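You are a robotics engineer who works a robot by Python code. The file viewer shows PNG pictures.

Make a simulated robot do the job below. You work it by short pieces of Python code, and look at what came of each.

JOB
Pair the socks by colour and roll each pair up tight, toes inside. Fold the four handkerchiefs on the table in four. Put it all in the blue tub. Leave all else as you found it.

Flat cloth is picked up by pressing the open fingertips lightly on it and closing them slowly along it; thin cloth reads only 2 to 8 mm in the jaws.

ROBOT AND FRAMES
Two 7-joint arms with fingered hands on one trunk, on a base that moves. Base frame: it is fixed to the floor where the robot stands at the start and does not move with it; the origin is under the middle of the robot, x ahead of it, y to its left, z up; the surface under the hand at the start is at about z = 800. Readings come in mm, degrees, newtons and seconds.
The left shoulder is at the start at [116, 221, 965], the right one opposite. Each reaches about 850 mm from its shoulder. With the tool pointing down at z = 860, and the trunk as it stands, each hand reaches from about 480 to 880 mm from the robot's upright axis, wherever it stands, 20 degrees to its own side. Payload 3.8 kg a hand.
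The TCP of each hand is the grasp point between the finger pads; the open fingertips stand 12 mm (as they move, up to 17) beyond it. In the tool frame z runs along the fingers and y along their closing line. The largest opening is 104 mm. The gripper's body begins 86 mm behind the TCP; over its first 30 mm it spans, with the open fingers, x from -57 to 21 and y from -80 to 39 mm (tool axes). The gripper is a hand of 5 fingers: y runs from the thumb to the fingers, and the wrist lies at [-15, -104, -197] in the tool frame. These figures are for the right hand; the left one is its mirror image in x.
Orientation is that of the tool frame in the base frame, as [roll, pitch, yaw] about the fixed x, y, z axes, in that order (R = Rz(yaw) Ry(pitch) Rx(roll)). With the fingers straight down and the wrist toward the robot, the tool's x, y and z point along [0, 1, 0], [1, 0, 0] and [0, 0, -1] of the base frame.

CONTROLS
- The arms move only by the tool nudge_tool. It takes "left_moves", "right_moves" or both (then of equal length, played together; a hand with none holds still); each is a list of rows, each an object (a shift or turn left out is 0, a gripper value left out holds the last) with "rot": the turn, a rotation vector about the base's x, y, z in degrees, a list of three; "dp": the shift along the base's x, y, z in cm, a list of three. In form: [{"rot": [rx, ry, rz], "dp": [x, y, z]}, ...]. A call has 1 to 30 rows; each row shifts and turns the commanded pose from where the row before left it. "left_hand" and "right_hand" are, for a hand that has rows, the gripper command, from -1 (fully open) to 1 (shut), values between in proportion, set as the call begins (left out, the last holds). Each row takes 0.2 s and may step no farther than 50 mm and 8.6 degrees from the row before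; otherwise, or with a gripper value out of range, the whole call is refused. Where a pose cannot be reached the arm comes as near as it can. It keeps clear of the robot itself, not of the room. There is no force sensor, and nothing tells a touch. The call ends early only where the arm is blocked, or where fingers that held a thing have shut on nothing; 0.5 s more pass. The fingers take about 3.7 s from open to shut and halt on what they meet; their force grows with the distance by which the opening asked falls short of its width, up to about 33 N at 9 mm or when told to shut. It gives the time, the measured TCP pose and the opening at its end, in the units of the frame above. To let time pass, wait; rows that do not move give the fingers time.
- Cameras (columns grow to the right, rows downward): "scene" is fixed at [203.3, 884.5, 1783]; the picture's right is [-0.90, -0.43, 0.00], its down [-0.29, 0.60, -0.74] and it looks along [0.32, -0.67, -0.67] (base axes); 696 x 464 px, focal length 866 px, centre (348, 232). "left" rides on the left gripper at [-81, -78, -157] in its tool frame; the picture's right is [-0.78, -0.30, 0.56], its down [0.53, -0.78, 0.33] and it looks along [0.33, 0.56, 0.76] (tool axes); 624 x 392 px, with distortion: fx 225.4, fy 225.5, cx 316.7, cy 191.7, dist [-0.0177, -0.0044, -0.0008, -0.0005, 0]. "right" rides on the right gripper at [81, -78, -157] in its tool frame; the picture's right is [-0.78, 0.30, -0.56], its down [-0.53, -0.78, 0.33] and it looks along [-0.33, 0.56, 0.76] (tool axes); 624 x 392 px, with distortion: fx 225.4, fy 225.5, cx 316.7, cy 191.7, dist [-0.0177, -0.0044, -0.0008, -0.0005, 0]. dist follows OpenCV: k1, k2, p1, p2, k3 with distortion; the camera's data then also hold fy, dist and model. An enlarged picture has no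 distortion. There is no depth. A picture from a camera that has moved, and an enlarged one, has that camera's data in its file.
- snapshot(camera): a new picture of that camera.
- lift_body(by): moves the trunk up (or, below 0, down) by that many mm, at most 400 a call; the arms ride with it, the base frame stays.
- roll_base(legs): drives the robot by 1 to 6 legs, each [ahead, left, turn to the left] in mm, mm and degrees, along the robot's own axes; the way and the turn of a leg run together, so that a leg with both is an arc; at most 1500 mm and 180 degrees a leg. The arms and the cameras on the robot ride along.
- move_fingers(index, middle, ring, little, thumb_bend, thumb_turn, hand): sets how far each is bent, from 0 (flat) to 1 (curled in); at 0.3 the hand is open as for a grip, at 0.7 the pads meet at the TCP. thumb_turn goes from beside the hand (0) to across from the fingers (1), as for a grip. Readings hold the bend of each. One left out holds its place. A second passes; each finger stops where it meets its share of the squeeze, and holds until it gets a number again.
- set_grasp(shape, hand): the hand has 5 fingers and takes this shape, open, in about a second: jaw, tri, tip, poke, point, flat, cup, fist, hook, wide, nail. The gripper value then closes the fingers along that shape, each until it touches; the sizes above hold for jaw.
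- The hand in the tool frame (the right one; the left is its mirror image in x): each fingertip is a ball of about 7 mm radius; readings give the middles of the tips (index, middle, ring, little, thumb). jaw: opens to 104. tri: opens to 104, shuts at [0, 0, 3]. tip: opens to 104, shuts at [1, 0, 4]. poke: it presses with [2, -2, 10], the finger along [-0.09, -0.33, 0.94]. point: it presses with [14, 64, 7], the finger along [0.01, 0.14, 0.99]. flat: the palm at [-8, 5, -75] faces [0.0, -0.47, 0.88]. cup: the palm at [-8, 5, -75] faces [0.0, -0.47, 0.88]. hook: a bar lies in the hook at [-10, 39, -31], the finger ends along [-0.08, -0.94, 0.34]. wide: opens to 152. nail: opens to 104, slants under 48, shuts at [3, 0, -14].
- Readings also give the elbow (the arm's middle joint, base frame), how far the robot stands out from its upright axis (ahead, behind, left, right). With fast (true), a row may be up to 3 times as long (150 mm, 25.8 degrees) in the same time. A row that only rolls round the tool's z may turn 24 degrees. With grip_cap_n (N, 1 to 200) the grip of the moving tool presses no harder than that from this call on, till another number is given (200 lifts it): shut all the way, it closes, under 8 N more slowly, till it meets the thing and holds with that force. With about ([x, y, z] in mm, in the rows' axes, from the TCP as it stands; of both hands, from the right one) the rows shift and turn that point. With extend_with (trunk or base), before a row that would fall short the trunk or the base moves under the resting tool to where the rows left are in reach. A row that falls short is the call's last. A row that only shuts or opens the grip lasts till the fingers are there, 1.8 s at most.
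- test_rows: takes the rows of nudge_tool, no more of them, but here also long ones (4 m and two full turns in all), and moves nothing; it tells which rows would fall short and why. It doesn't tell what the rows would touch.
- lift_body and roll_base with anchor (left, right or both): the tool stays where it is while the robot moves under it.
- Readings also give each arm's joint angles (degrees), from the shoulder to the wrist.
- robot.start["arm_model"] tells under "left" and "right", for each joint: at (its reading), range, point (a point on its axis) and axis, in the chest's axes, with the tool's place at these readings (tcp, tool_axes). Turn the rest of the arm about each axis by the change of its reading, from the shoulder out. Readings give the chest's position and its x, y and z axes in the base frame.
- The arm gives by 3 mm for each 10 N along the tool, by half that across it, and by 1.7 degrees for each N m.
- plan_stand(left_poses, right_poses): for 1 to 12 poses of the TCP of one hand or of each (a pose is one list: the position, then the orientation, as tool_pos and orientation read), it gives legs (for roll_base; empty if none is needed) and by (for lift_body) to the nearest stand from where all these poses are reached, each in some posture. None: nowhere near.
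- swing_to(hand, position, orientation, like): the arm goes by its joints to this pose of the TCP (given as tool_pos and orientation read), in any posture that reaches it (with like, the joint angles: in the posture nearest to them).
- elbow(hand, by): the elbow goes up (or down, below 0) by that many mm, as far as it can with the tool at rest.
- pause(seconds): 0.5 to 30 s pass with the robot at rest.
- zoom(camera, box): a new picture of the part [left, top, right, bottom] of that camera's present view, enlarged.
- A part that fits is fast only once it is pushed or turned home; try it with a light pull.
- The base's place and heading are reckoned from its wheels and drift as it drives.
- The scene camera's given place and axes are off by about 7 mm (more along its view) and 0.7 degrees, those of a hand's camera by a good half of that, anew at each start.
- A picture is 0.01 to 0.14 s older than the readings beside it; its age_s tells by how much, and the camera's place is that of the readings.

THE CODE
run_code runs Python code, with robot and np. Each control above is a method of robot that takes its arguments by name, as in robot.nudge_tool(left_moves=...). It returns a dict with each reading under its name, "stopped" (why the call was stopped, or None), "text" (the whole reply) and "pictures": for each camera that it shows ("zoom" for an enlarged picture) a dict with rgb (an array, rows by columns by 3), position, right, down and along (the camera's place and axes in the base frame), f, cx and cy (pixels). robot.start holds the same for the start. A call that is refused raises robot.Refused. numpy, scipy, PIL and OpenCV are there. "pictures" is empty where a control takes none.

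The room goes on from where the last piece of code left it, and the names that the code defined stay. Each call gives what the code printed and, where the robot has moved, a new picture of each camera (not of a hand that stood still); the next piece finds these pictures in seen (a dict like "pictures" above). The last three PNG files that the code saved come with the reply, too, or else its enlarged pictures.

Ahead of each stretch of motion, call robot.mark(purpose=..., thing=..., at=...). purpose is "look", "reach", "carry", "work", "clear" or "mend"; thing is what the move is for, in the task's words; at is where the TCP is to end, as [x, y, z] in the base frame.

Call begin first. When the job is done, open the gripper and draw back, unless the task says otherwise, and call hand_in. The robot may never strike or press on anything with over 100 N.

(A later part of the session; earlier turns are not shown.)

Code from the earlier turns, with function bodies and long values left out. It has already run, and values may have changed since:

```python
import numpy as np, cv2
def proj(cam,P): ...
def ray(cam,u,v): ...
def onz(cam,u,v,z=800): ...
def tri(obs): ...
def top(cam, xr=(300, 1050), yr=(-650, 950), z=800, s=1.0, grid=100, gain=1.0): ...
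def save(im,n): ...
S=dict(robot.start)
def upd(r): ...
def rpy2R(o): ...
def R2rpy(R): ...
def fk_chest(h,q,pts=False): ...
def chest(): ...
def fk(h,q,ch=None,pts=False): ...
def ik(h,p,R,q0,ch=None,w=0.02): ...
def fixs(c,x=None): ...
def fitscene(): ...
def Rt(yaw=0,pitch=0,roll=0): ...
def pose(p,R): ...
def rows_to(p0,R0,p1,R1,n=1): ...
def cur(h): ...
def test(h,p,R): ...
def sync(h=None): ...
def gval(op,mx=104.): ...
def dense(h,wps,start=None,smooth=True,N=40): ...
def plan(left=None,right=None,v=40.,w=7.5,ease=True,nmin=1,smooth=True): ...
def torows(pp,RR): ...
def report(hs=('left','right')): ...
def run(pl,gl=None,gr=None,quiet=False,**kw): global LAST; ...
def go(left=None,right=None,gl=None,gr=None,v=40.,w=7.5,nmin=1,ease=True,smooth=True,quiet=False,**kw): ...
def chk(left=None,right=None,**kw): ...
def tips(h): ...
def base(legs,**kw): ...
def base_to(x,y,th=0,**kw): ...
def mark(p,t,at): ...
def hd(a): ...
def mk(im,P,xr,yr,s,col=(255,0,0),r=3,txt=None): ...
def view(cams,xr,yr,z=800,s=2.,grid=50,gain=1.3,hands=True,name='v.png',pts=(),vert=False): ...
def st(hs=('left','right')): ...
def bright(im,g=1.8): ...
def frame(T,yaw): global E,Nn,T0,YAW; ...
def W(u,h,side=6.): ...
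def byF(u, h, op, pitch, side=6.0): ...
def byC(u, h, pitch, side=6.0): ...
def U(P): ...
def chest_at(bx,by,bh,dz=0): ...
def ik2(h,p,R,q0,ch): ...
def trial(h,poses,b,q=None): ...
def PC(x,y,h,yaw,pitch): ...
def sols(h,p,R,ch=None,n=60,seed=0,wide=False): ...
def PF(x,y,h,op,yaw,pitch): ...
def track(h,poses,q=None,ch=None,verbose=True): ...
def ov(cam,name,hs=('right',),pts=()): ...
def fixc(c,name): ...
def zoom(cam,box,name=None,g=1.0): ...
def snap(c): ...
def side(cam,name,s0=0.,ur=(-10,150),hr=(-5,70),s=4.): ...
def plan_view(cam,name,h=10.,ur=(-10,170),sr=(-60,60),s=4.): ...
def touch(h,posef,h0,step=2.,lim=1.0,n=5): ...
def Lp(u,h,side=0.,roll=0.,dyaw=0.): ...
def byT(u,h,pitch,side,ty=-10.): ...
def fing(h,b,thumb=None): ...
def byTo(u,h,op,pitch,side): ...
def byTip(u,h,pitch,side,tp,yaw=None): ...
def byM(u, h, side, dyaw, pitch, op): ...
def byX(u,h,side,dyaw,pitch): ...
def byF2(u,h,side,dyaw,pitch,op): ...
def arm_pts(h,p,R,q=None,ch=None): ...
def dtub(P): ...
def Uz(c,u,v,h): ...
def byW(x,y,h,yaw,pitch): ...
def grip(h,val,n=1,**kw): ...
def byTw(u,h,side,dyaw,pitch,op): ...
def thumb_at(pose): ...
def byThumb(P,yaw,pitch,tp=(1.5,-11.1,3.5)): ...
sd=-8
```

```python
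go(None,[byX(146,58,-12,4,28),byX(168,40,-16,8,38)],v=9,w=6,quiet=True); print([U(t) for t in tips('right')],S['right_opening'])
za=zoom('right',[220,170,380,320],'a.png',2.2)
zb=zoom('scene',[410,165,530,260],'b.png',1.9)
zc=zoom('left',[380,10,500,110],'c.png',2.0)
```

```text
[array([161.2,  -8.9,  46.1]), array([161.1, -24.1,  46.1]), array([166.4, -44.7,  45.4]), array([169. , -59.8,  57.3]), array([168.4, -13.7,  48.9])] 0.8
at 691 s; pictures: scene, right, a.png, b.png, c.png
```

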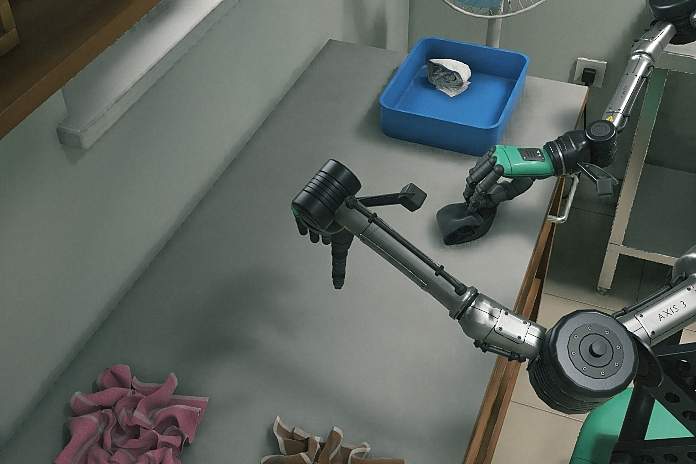

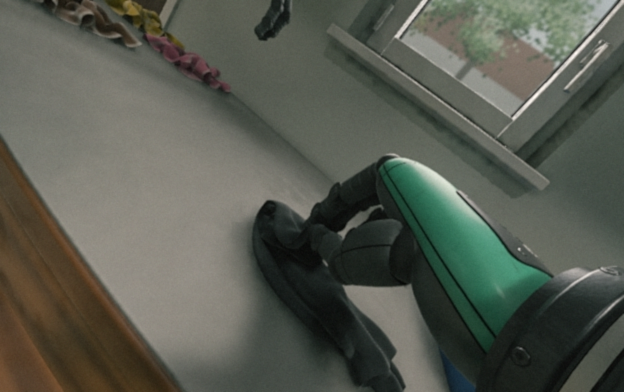

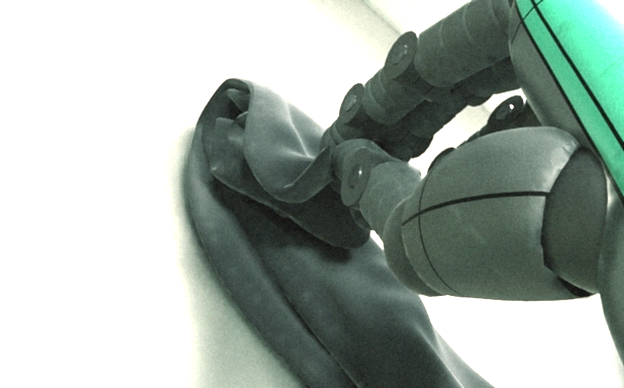

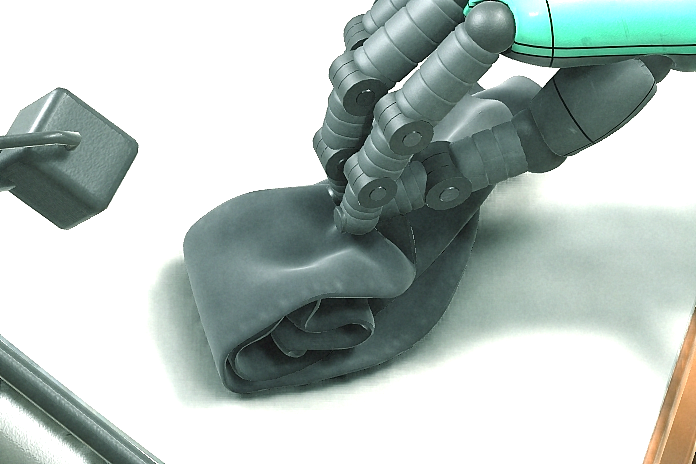

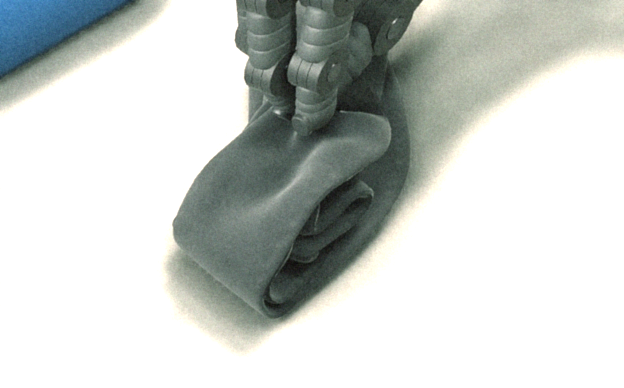

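```python
go(None,[byX(174,27,-18,10,38)],v=8,w=6,quiet=True); print([U(t) for t in tips('right')],S['right_opening'])
go(None,[byF2(168,32,-17,10,22,16),byF2(168,32,-17,10,6,30)],gr=gval(30),v=7,w=6,nmin=6,quiet=True); print([U(t) for t in tips('right')],S['right_opening'])
zb0=zoom('scene',[410,165,530,260],'a.png',1.9)
go(None,[byF2(166,62,-15,10,-4,30),byF2(120,72,-8,8,-14,36)],gr=gval(38),v=13,w=6,quiet=True); print([U(t) for t in tips('right')],S['right_opening'])
zb=zoom('scene',[410,165,530,260],'b.png',1.9)
za=zoom('right',[200,170,380,350],'c.png',2.2)
```

```text
[array([167.1,  -9.8,  34.6]), array([167.3, -25.6,  32.8]), array([171.8, -46.4,  32.1]), array([173.8, -61.6,  44. ]), array([175. , -15.5,  35.6])] 0.8
[array([170. , -11.1,  33.2]), array([167.5, -28.4,  33.4]), array([164.7, -44.7,  36.9]), array([161.2, -59.5,  49.6]), array([213. , -24.8,  28.6])] 29.5
[array([119.5,  -2.1,  73.5]), array([118. , -18.8,  73.4]), array([114.2, -35.8,  76.1]), array([107.2, -49.1,  89.3]), array([170.1, -14.5,  86.9])] 36.2
at 696 s; pictures: scene, right, a.png, b.png, c.png
```

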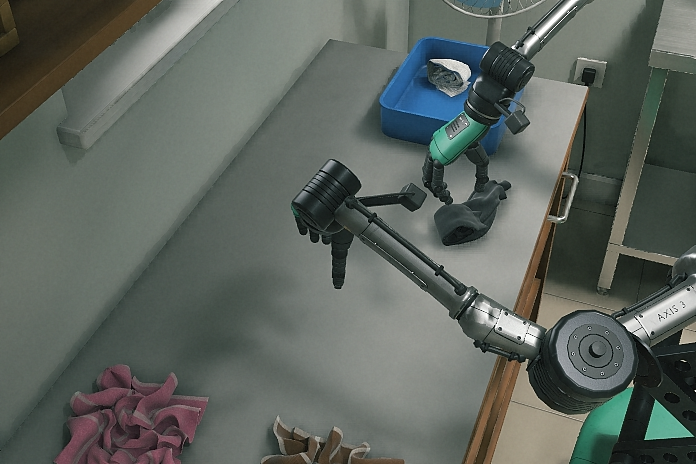

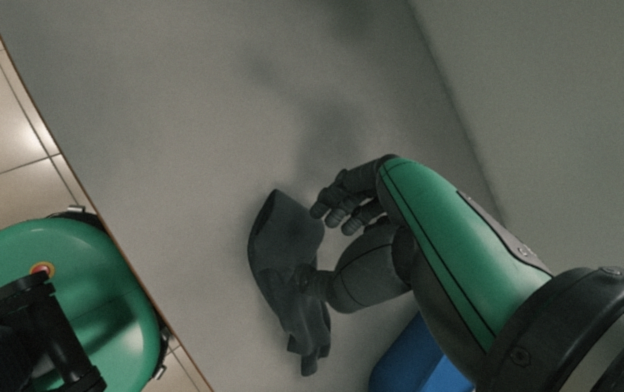

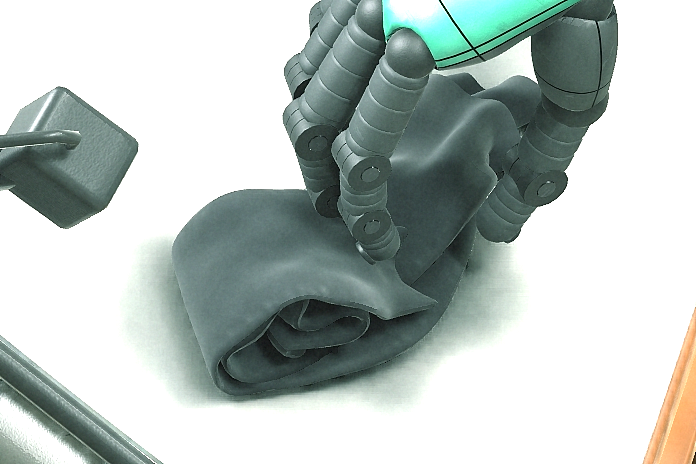

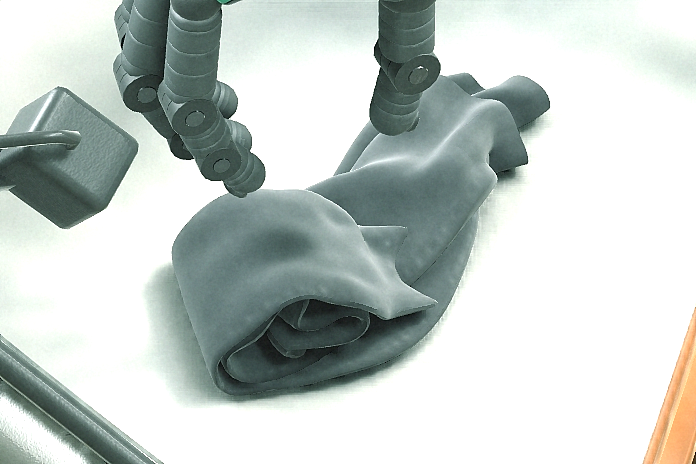

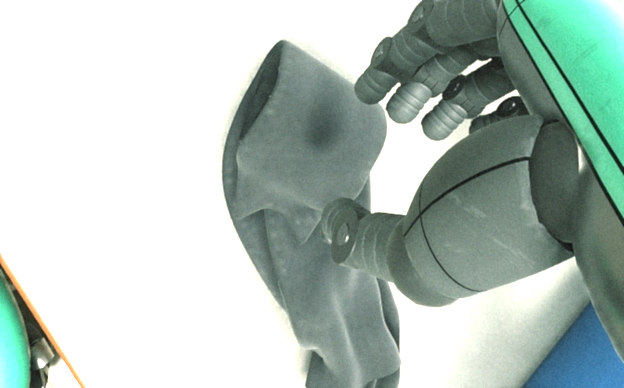

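```python
za=zoom('right',[220,170,380,390]); 
view([za,zb],(440,600),(-360,-120),z=812,s=3.5,grid=20,gain=1.8,hands=False,name='a.png')
```

```text
at 696 s; pictures: a.png
```

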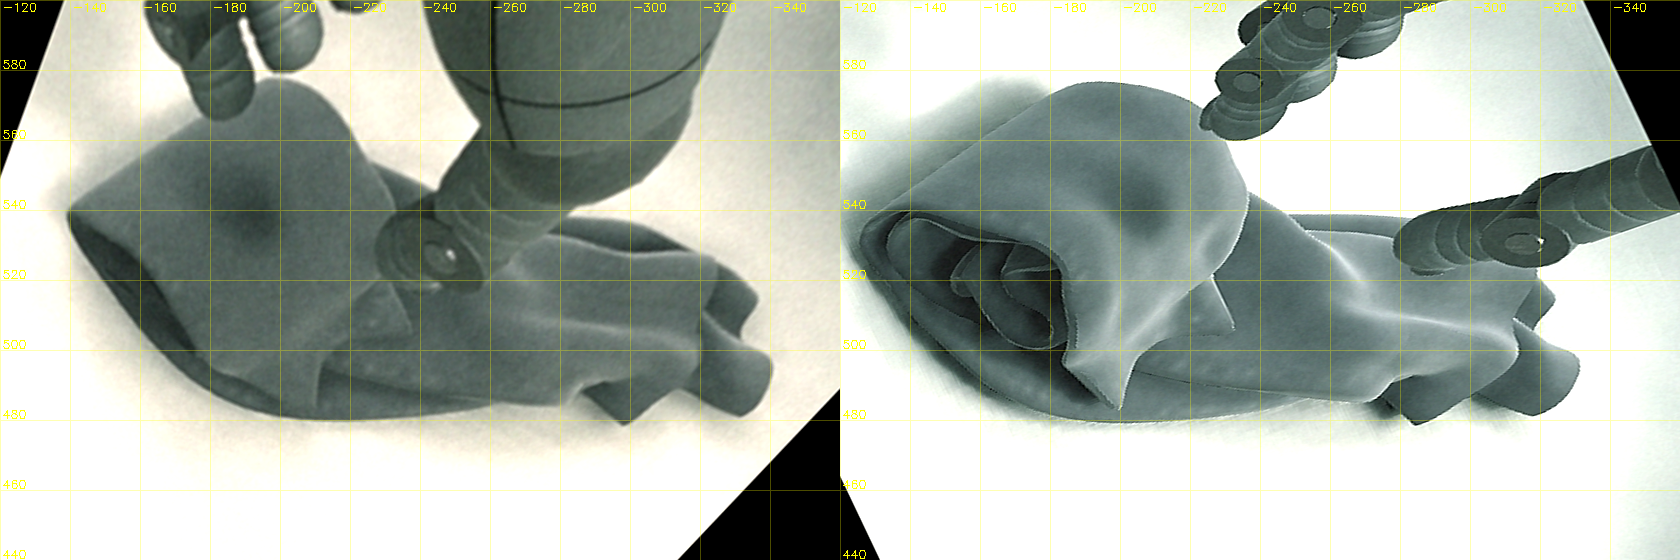

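```python
frame([558,-168],37.); sd=5.
mark('work','black pair: third turn',byW(510,-250,46,83,40)[0])
go(None,[byF(-14,56,38,-18,sd)],gr=gval(38),v=14,w=7,quiet=True)
go(None,[byF(-14,4.5,38,-20,sd)],v=16,quiet=True); print([U(t) for t in tips('right')])
zb0=zoom('scene',[410,165,530,260],'a.png',1.9)
go(None,[byF(17,4.5,2,-36,sd)],gr=gval(2),nmin=8,ease=False,quiet=True); print([U(t) for t in tips('right')],S['right_opening'])
zb=zoom('scene',[410,165,530,260],'b.png',1.9)
za=zoom('right',[200,170,380,350],'c.png',2.2)
```

```text
[array([-14.3,  10.8,   7.2]), array([-13.4,  -6. ,   7.1]), array([-15.1, -23.3,   9.7]), array([-21.5, -37.6,  22.2]), array([35.8,  5.4, 25.8])]
[array([20.7, 12.2,  8.9]), array([21.3, -6.6,  9.4]), array([ 21.8, -22.3,  13.6]), array([ 12.6, -36.9,  23.1]), array([34.8,  4.6, 18.9])] 0.0
at 701 s; pictures: scene, right, a.png, b.png, c.png
```

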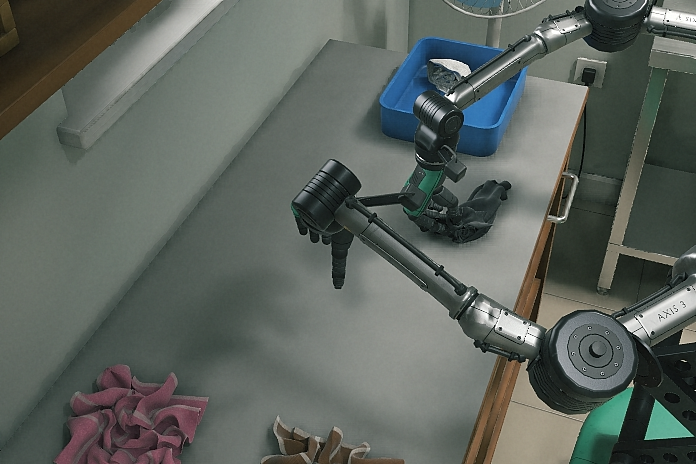

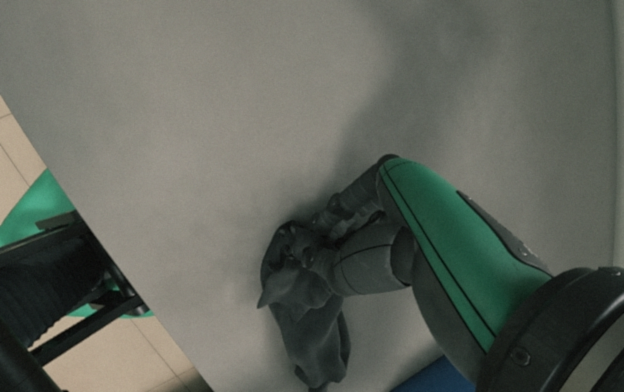

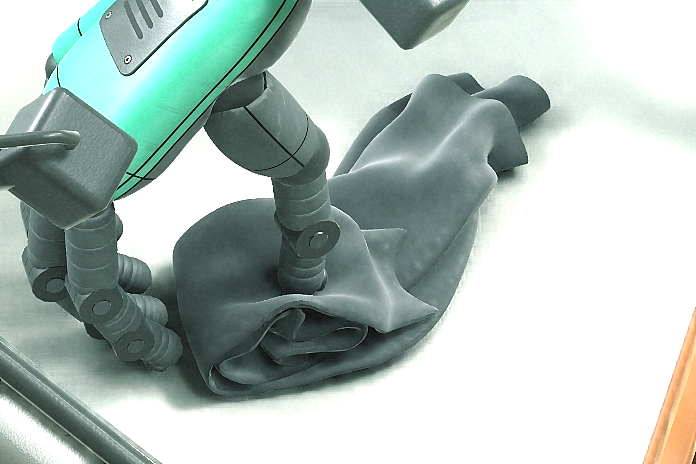

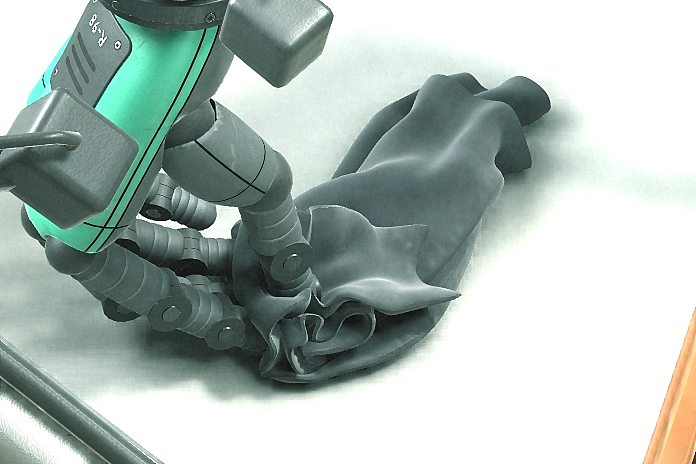

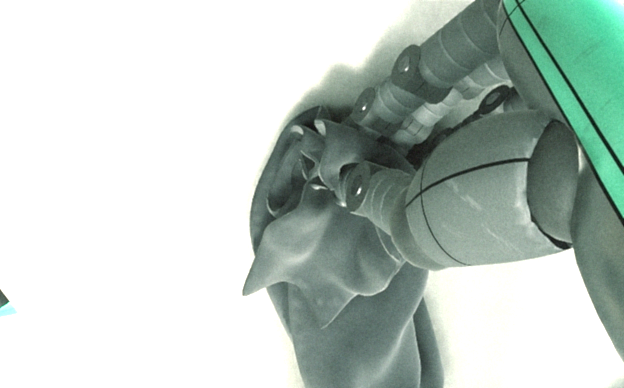

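```python
Rw=[byW(531,-186,40,41,-6),byW(524,-204,62,48,28),byW(519,-220,64,56,60)]
for p,R in Rw: print(np.round(p+R@np.array([-15,-104,-197])),np.round(p+R@np.array([0,-80,-90])),np.round(p+R@np.array([81,-78,-157])))
if chk(None,Rw): go(None,Rw,v=11,w=7,quiet=True); print(np.round(tips('right')),S['right_opening'])
za=zoom('right',[200,170,380,350],'a.png',2.2)
zb=zoom('scene',[420,160,540,255],'b.png',1.9)
zc=zoom('left',[380,0,500,100],'c.png',2.0)
```

```text
[ 479. -251. 1048.] [ 478. -232.  939.] [ 432. -165. 1005.]
[ 411. -352.  988.] [ 447. -289.  904.] [ 367. -257.  965.]
[ 405. -416.  871.] [ 451. -321.  839.] [ 352. -323.  874.]
15 rows: every row is in reach
right fingertips at the last pose, as now bent (base frame): [[514.0, -216.0, 865.0], [530.0, -226.0, 864.0], [540.0, -238.0, 864.0], [546.0, -255.0, 871.0], [515.0, -226.0, 851.0]]
[[ 515. -213.  867.]
 [ 530. -223.  867.]
 [ 540. -237.  864.]
 [ 547. -255.  871.]
 [ 515. -224.  855.]] 0.0
at 706 s; pictures: scene, right, a.png, b.png, c.png
```

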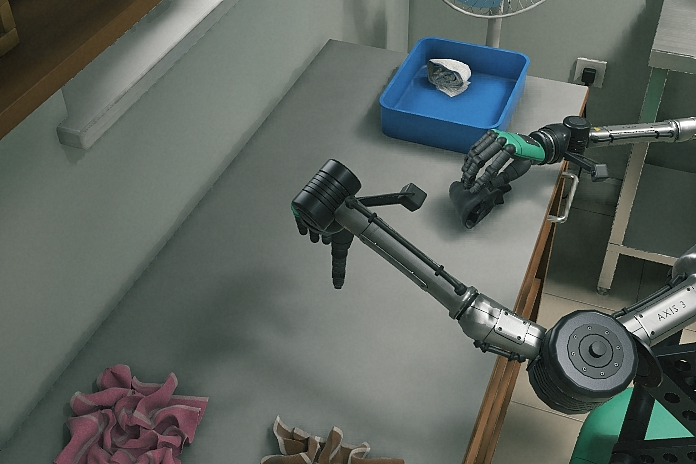

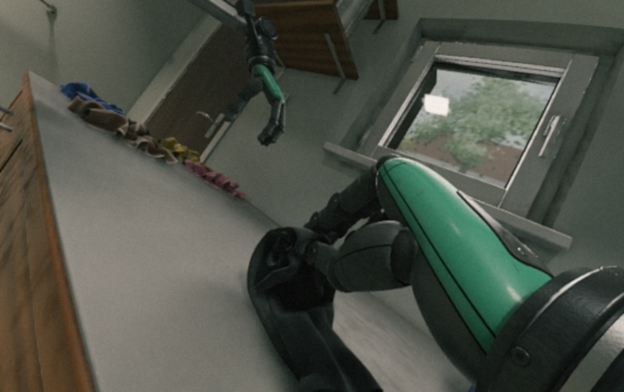

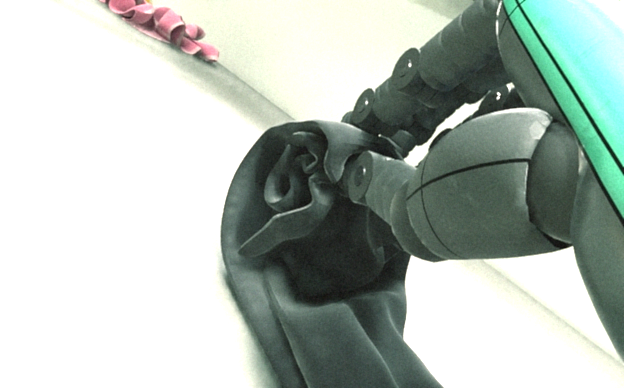

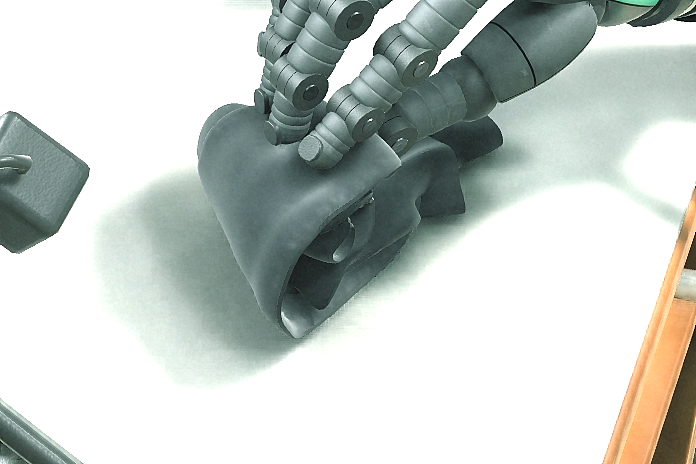

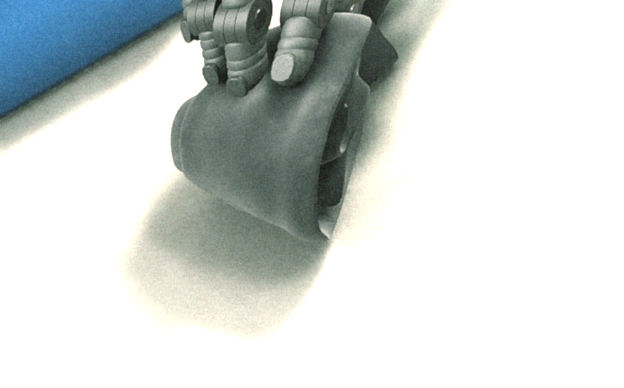

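```python
Rw=[byW(514,-244,55,64,60),byW(511,-258,44,74,54)]
for p,R in Rw: print(np.round(p+R@np.array([-15,-104,-197])),np.round(p+R@np.array([0,-80,-90])),np.round(p+R@np.array([81,-78,-157])))
if chk(None,Rw): go(None,Rw,v=8,w=6,quiet=True); print(np.round(tips('right')),S['right_opening']); report(['right'])
za=zoom('right',[200,170,380,350],'a.png',2.4)
zb=zoom('scene',[430,160,540,245],'b.png',1.9)
zc=zoom('left',[390,0,490,80],'c.png',2.0)
```

```text
[ 428. -454.  862.] [ 461. -353.  830.] [ 363. -369.  865.]
[ 464. -477.  875.] [ 477. -376.  832.] [ 385. -405.  873.]
4 rows: every row is in reach
right fingertips at the last pose, as now bent (base frame): [[505.0, -253.0, 846.0], [522.0, -257.0, 845.0], [536.0, -268.0, 844.0], [548.0, -282.0, 852.0], [508.0, -265.0, 835.0]]
[[ 505. -253.  846.]
 [ 522. -258.  846.]
 [ 536. -269.  844.]
 [ 548. -283.  851.]
 [ 507. -265.  835.]] 0.0
right: tcp [ 509.  -262.   844.4] err [-1.1 -0.9  1. ] rot [-0.1  0.1 -0.2] open 0.0 elbow [ 173. -636.  890.] q [ 26  43 -32 103 -46  42  91]
at 709 s; pictures: scene, right, a.png, b.png, c.png
```

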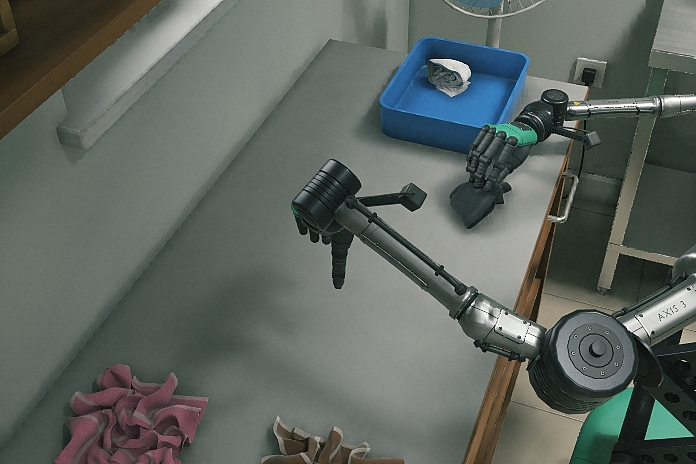

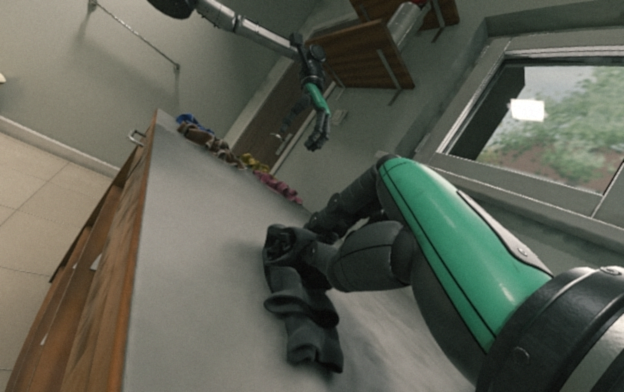

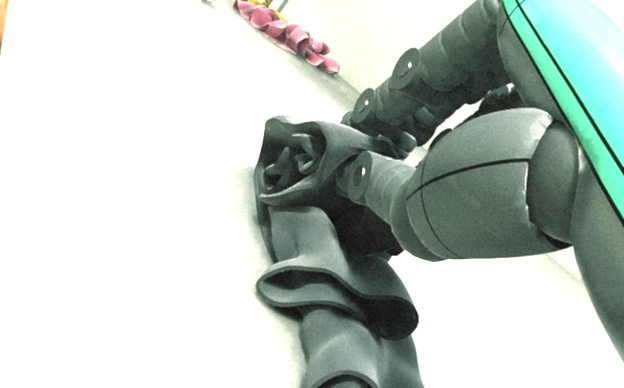

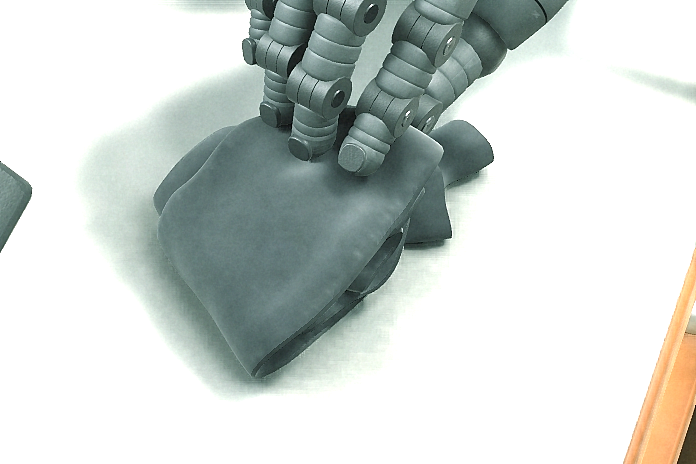

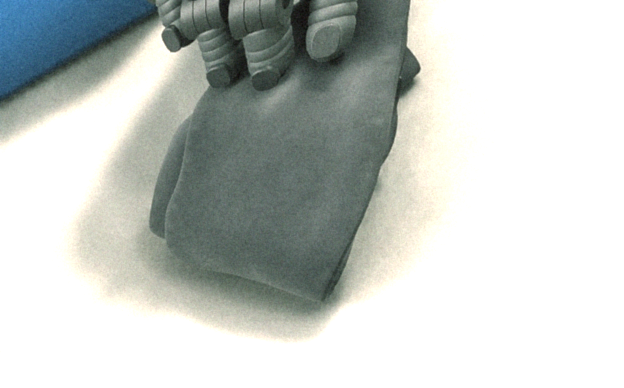

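```python
for nm,L in [('back outer',[(zb,256,375),(za,268,120)]),('front outer',[(zb,443,150),(za,345,135)]),('B cuff outer',[(zb,452,240),(za,258,286)]),('toe tip',[(za,260,200),(zb,350,292)])]:
    r=tri(L); print(nm,np.round(r[0]),np.round(r[1],1))
print([np.round(onz(zb,u,v,808)) for u,v in [(256,375),(160,235),(155,205),(452,240),(493,160)]])
zd=zoom('right',[240,205,350,385],'a.png',2.6)
```

```text
back outer [ 512. -179.  814.] [0.7 0.7]
front outer [ 487. -271.  846.] [2. 2.]
B cuff outer [ 482. -287.  795.] [1. 1.]
toe tip [ 499. -240.  801.] [3.4 3.4]
[array([ 513., -185.,  808.]), array([ 564., -235.,  808.]), array([ 571., -248.,  808.]), array([ 479., -273.,  808.]), array([ 480., -317.,  808.])]
at 709 s; pictures: a.png
```

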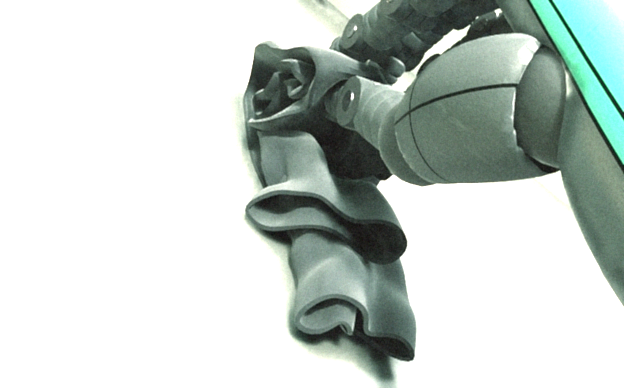

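```python
frame([516,-240],68.); sd=0.
go(None,[byC(8,43,42,sd),byC(0,42,20,sd)],v=8,w=7,quiet=True); print([U(t) for t in tips('right')])
za=zoom('right',[230,200,370,385],'a.png',2.6)
go(None,[byF(-8,44,16,10,sd),byF(-7,42,30,-4,sd)],gr=gval(30),v=7,w=6,nmin=5,quiet=True); print([U(t) for t in tips('right')],S['right_opening'])
za=zoom('right',[220,180,380,385],'b.png',2.6)
zb=zoom('scene',[430,160,540,245],'c.png',1.9)
```

```text
[array([-4.8,  6.8, 43.9]), array([ -3.7, -10.5,  42.7]), array([  0.8, -27.7,  45.8]), array([  5. , -42.9,  58. ]), array([11.1,  1.8, 41.1])]
[array([-6.6,  6.5, 43.1]), array([ -7.6, -10.4,  43.3]), array([ -8.7, -27.4,  46.3]), array([-10.2, -41. ,  58.6]), array([38.1,  0.2, 47.4])] 30.5
at 713 s; pictures: scene, right, a.png, b.png, c.png
```

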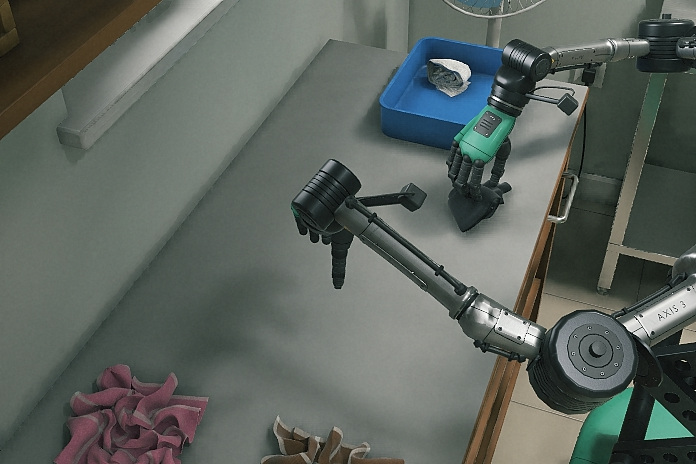

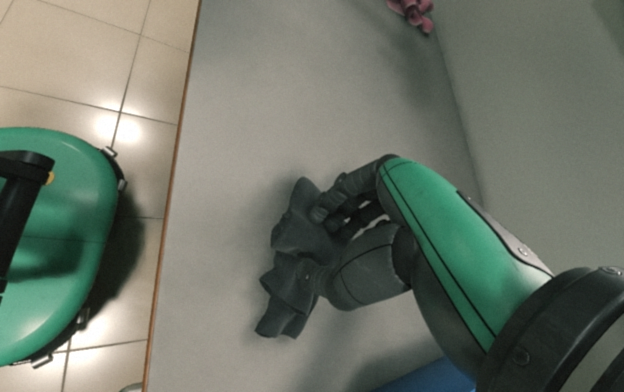

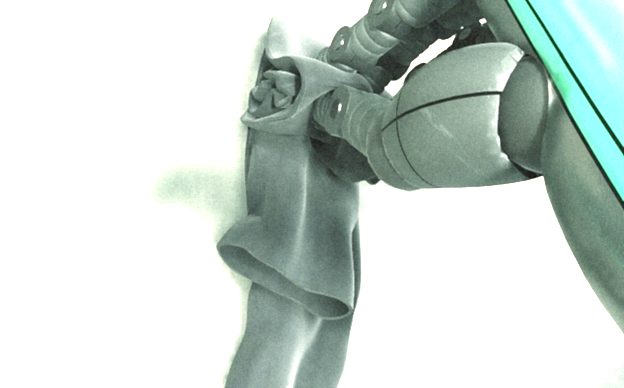

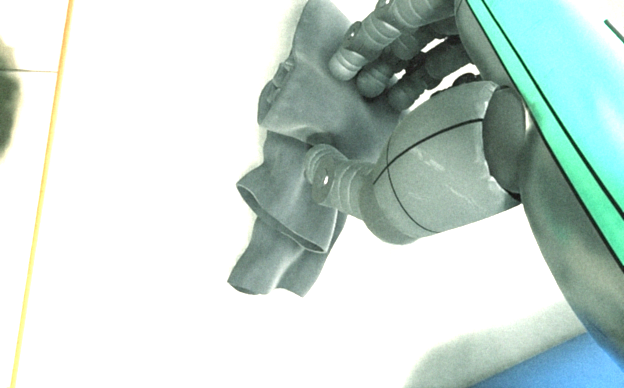

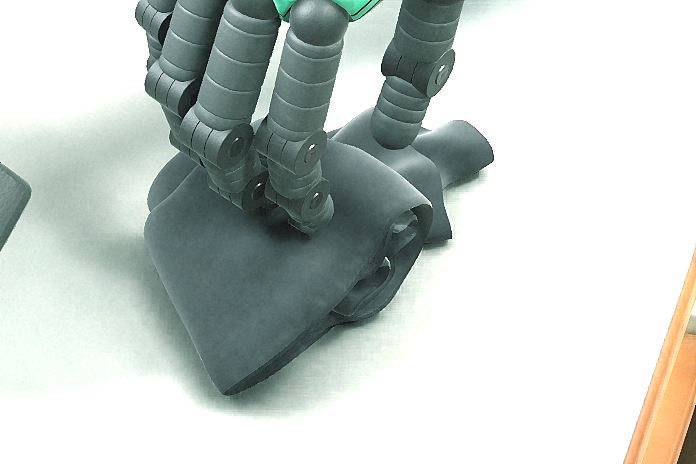

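```python
mark('work','black pair: last turn',byW(505,-315,50,88,38)[0])
go(None,[byF(-8,66,34,-8,sd),byF2(-50,74,-4,-6,-14,48)],gr=gval(50),v=13,w=6,quiet=True); print([U(t) for t in tips('right')],S['right_opening'])
za=zoom('right',[210,170,380,385],'a.png',2.4)
zb=zoom('scene',[430,160,540,245],'b.png',1.9)
view([za,zb],(440,600),(-360,-140),z=815,s=3.5,grid=20,gain=1.8,hands=False,name='c.png')
```

```text
[array([-51. ,   2.5,  75.9]), array([-50.5, -14.4,  75.1]), array([-49.5, -31.1,  78.1]), array([-51.4, -45.4,  90.8]), array([11.3,  3.1, 92.5])] 49.4
at 715 s; pictures: scene, right, a.png, b.png, c.png
```

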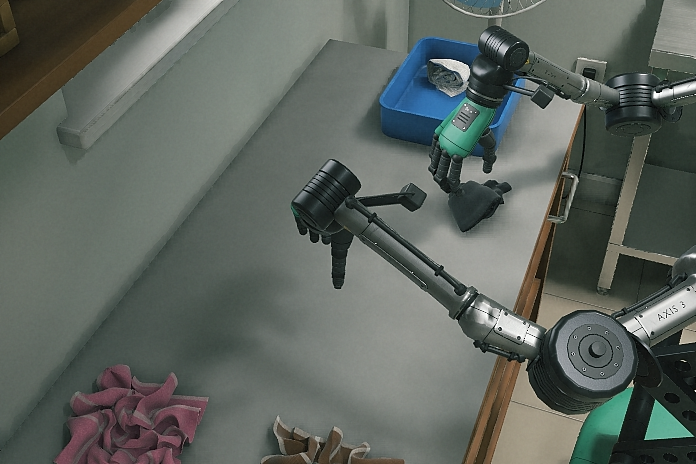

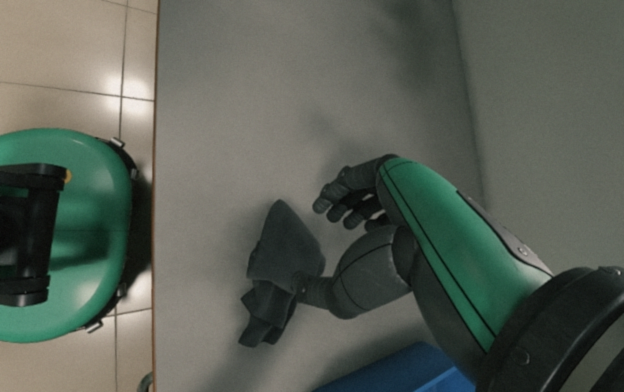

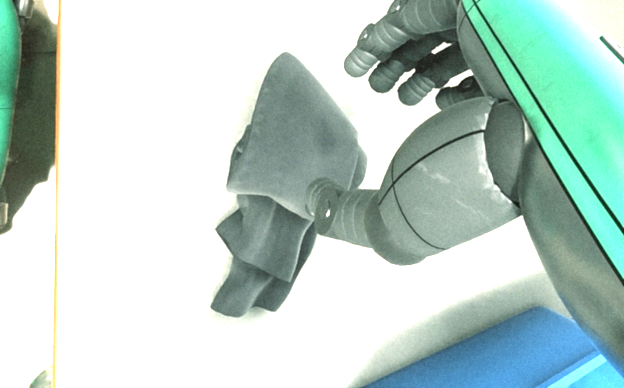

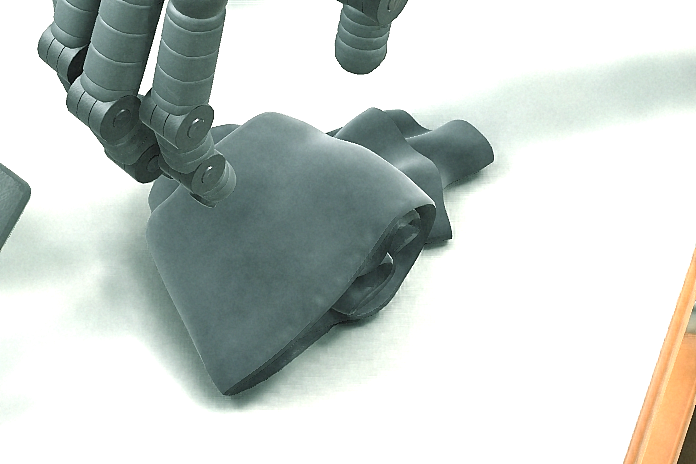

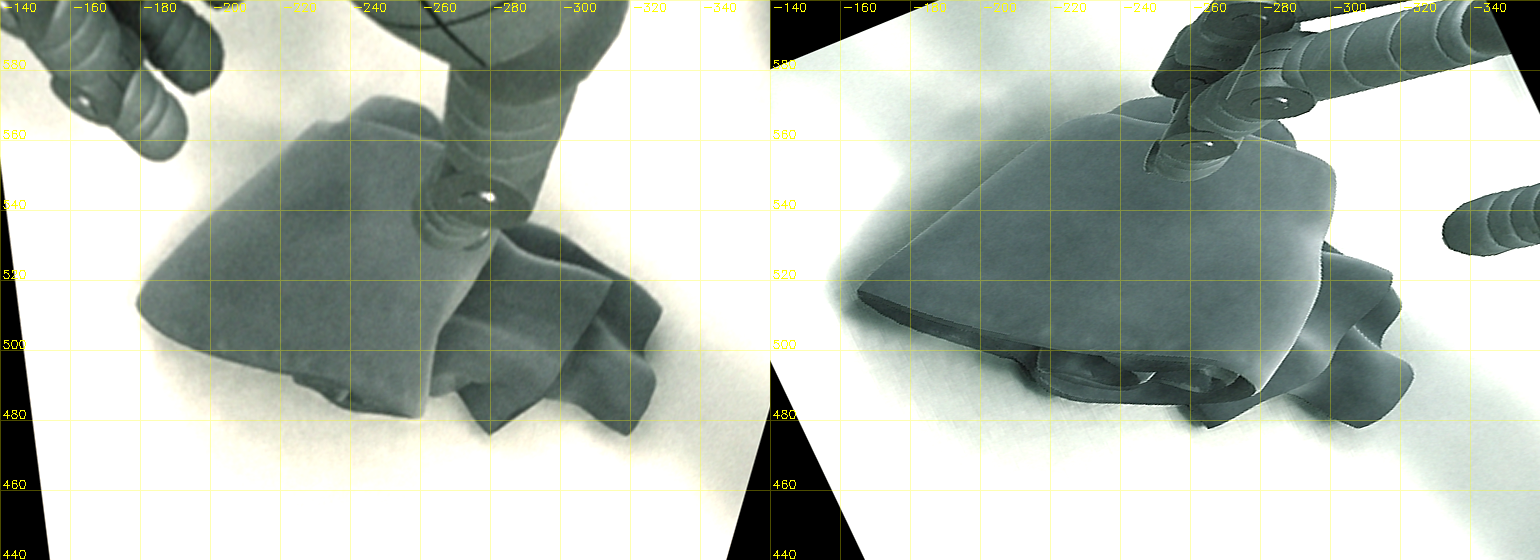

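```python
frame([539,-206],66.); sd=10.
go(None,[byF(-21,56,58,-15,sd)],gr=gval(58),v=14,w=7,quiet=True)
go(None,[byF(-21,4.5,58,-16,sd)],v=16,quiet=True); print([U(t) for t in tips('right')])
zb0=zoom('scene',[420,160,540,250],'a.png',1.9)
go(None,[byF(8,4.5,30,-26,sd)],gr=gval(30),nmin=5,ease=False,quiet=True); print([U(t) for t in tips('right')],S['right_opening'])
zb=zoom('scene',[420,160,540,250],'b.png',1.9)
za=zoom('right',[200,170,380,370],'c.png',2.3)
```

```text
[array([-20.9,  16.8,   7.2]), array([-20.1,   0.2,   7.2]), array([-20.8, -17. ,  10.9]), array([-27.7, -32.5,  22.1]), array([50.2, 11.7, 27. ])]
[array([15.4, 17.6,  9.9]), array([12.8, -0.5, 10.9]), array([ 16.4, -16.4,  14.8]), array([ 10.1, -31.9,  25.3]), array([37.6, 11.9, 22.6])] 17.2
at 719 s; pictures: scene, right, a.png, b.png, c.png
```

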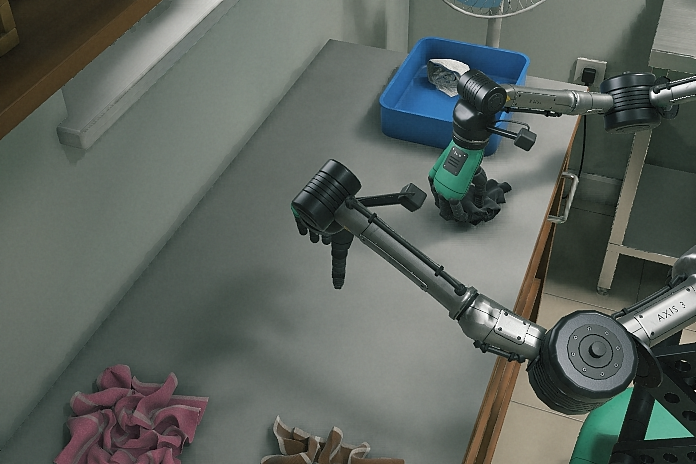

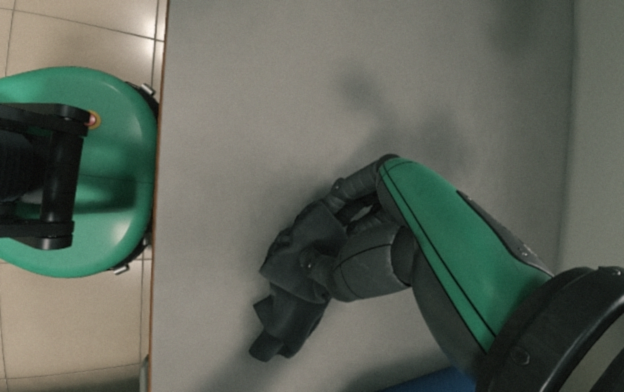

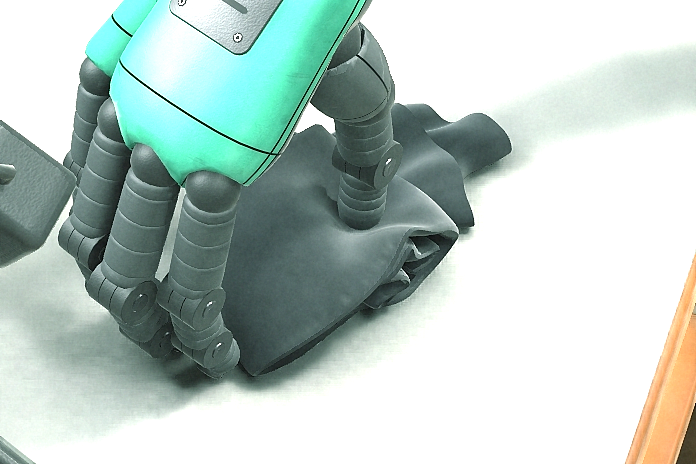

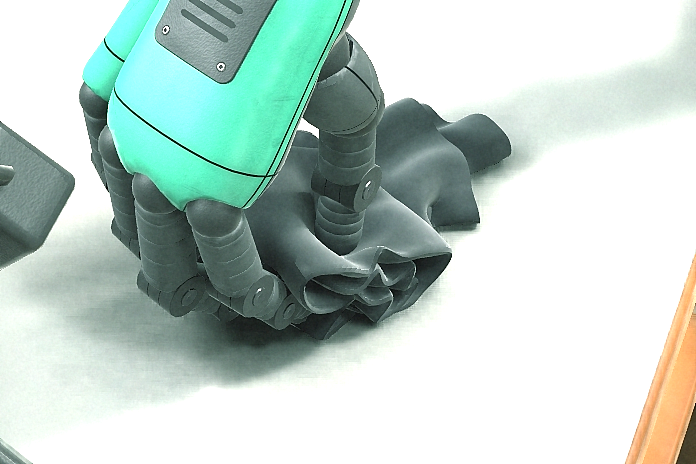

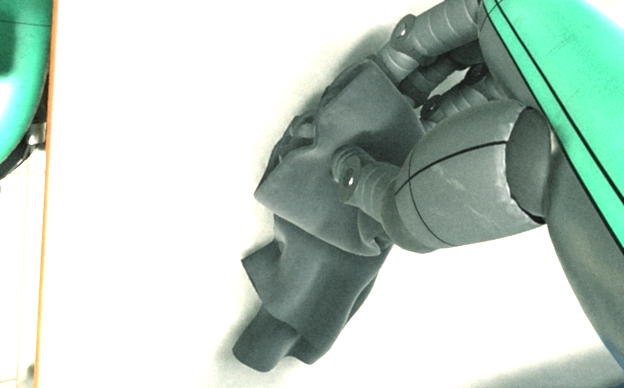

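```python
go(None,[byF(28,4.5,3,-36,sd)],gr=gval(3),nmin=4,ease=False,quiet=True); print([U(t) for t in tips('right')],S['right_opening'])
Rw=[byC(50,38,-6,sd),byX(68,50,7,2,26),byX(86,50,4,5,50)]
for p,R in Rw: print(np.round(p),np.round(p+R@np.array([-15,-104,-197])),np.round(p+R@np.array([-58,-50,-100])))
if chk(None,Rw): go(None,Rw,v=10,w=7,quiet=True); print(np.round(tips('right')),S['right_opening'])
za=zoom('right',[220,190,380,380],'a.png',2.5)
zb=zoom('scene',[440,145,550,230],'b.png',1.9)
```

```text
[array([26. , 21.1,  9.6]), array([23.1, -0.7,  7.7]), array([ 26.3, -17.7,  14.1]), array([ 18.7, -32.2,  22.2]), array([40.6, 12.8, 20.6])] 6.2
[ 510. -247.  839.] [ 490. -329. 1046.] [ 547. -307.  944.]
[ 504. -267.  851.] [ 451. -439.  982.] [ 525. -371.  919.]
[ 499. -286.  850.] [ 443. -497.  897.] [ 519. -408.  876.]
13 rows: every row is in reach
right fingertips at the last pose, as now bent (base frame): [[493.0, -276.0, 854.0], [511.0, -282.0, 856.0], [526.0, -292.0, 855.0], [537.0, -305.0, 863.0], [497.0, -291.0, 842.0]]
[[ 495. -276.  856.]
 [ 513. -281.  855.]
 [ 525. -295.  852.]
 [ 536. -306.  862.]
 [ 496. -291.  840.]] 1.3
at 725 s; pictures: scene, right, a.png, b.png
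```

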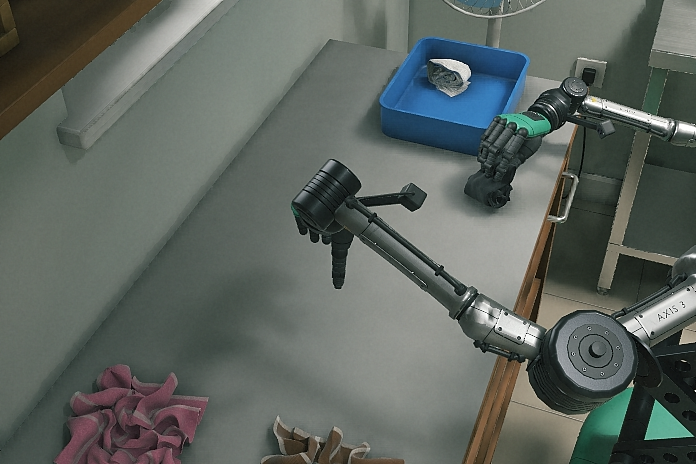

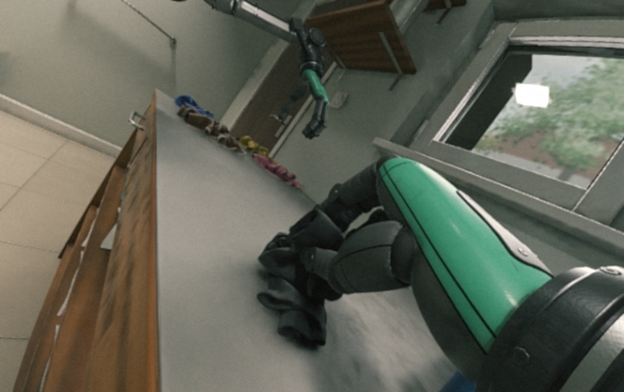

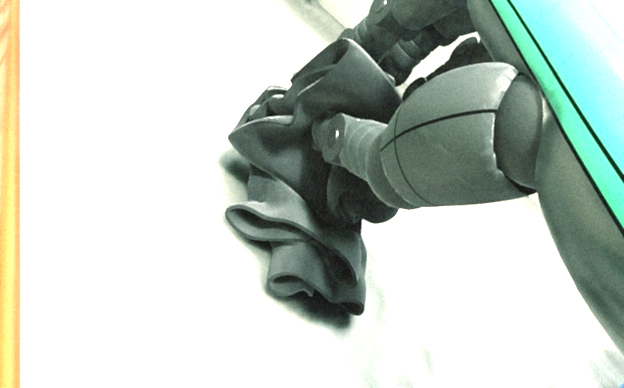

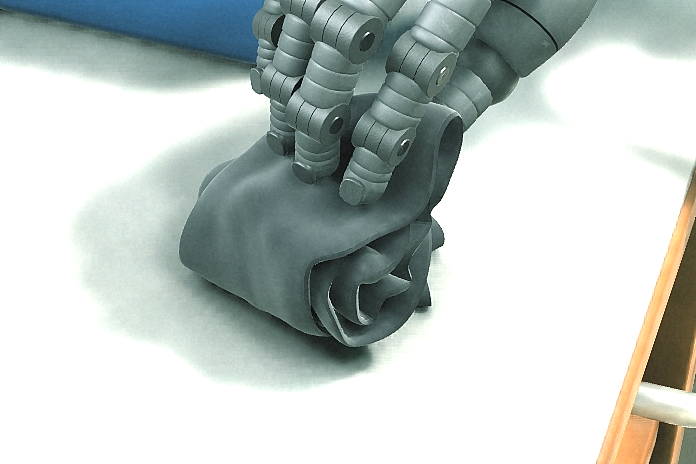

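```python
frame([498,-296],72.); sd=0.
go(None,[byC(0,42,50,sd),byC(2,39,30,sd)],v=7,w=7,quiet=True); print([U(t) for t in tips('right')])
go(None,[byF(-6,43,16,14,sd),byF(-5,42,32,-2,sd)],gr=gval(32),v=7,w=6,nmin=5,quiet=True); print([U(t) for t in tips('right')],S['right_opening'])
za=zoom('right',[220,180,380,385],'a.png',2.6)
zb=zoom('scene',[440,145,550,230],'b.png',1.9)
```

```text
[array([-5.4,  8.2, 44.9]), array([-5.2, -9.3, 45.4]), array([  3.9, -26.5,  44.3]), array([  7.2, -40.3,  56.1]), array([13.6,  1.4, 33.8])]
[array([-3.9,  7.4, 42.5]), array([-3.5, -9.1, 42.7]), array([ -5.1, -25.3,  46.9]), array([ -7.5, -40.9,  58.9]), array([43.8,  1.7, 46. ])] 32.3
at 731 s; pictures: scene, right, a.png, b.png
```

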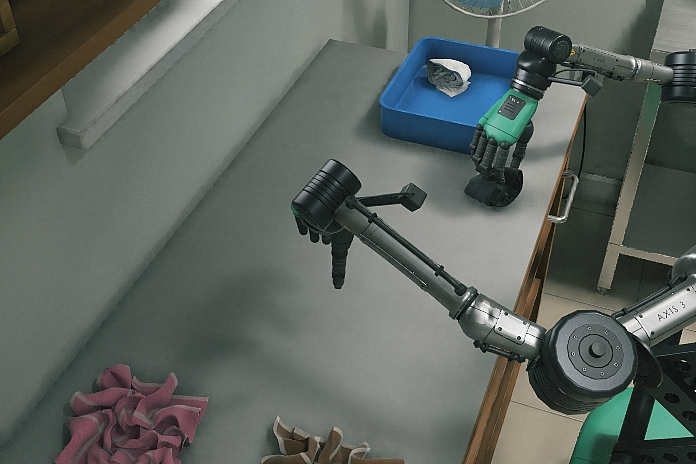

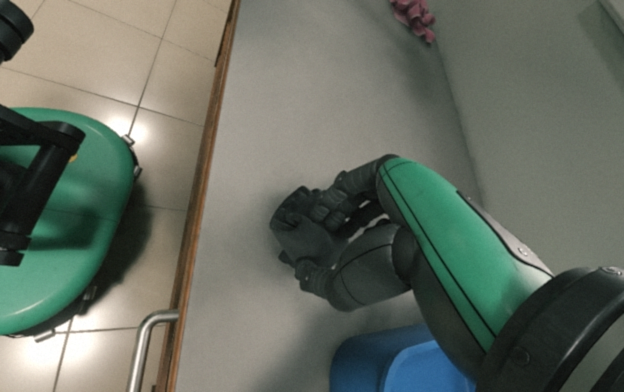

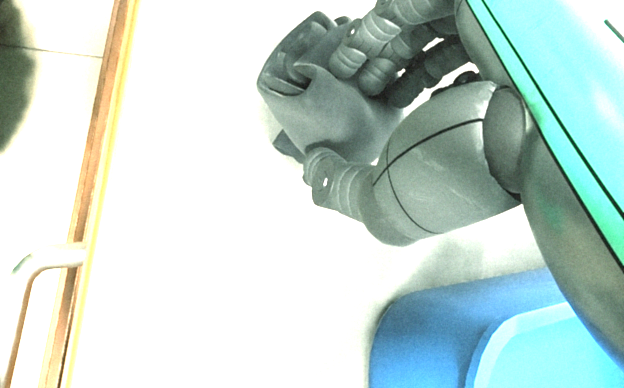

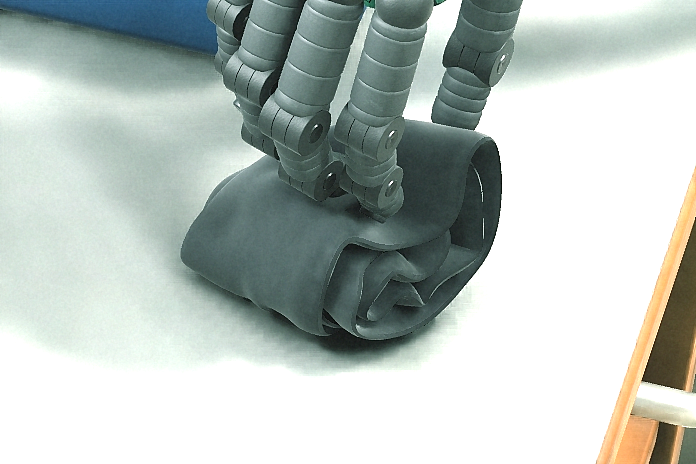

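```python
mark('reach','black roll',byF(-50,5,76,-19,0)[0])
go(None,[byF(-2,44,40,-2,sd),byF(0,74,50,-8,sd),byF(-36,84,76,-14,sd)],gr=gval(78),v=12,w=6,quiet=True); print([U(t) for t in tips('right')],S['right_opening'])
za=zoom('right',[210,170,380,385],'a.png',2.4)
zb=zoom('scene',[445,150,545,225],'b.png',1.9)
view([za,zb],(440,600),(-380,-220),z=820,s=4,grid=20,gain=1.8,hands=False,name='c.png')
```

```text
[array([-34.5,   6.7,  85.1]), array([-36.2, -10.4,  84.2]), array([-37.5, -26. ,  87.3]), array([-41.2, -41.2, 102.1]), array([ 53.7,   1.9, 108.6])] 78.1
at 733 s; pictures: scene, right, a.png, b.png, c.png
```

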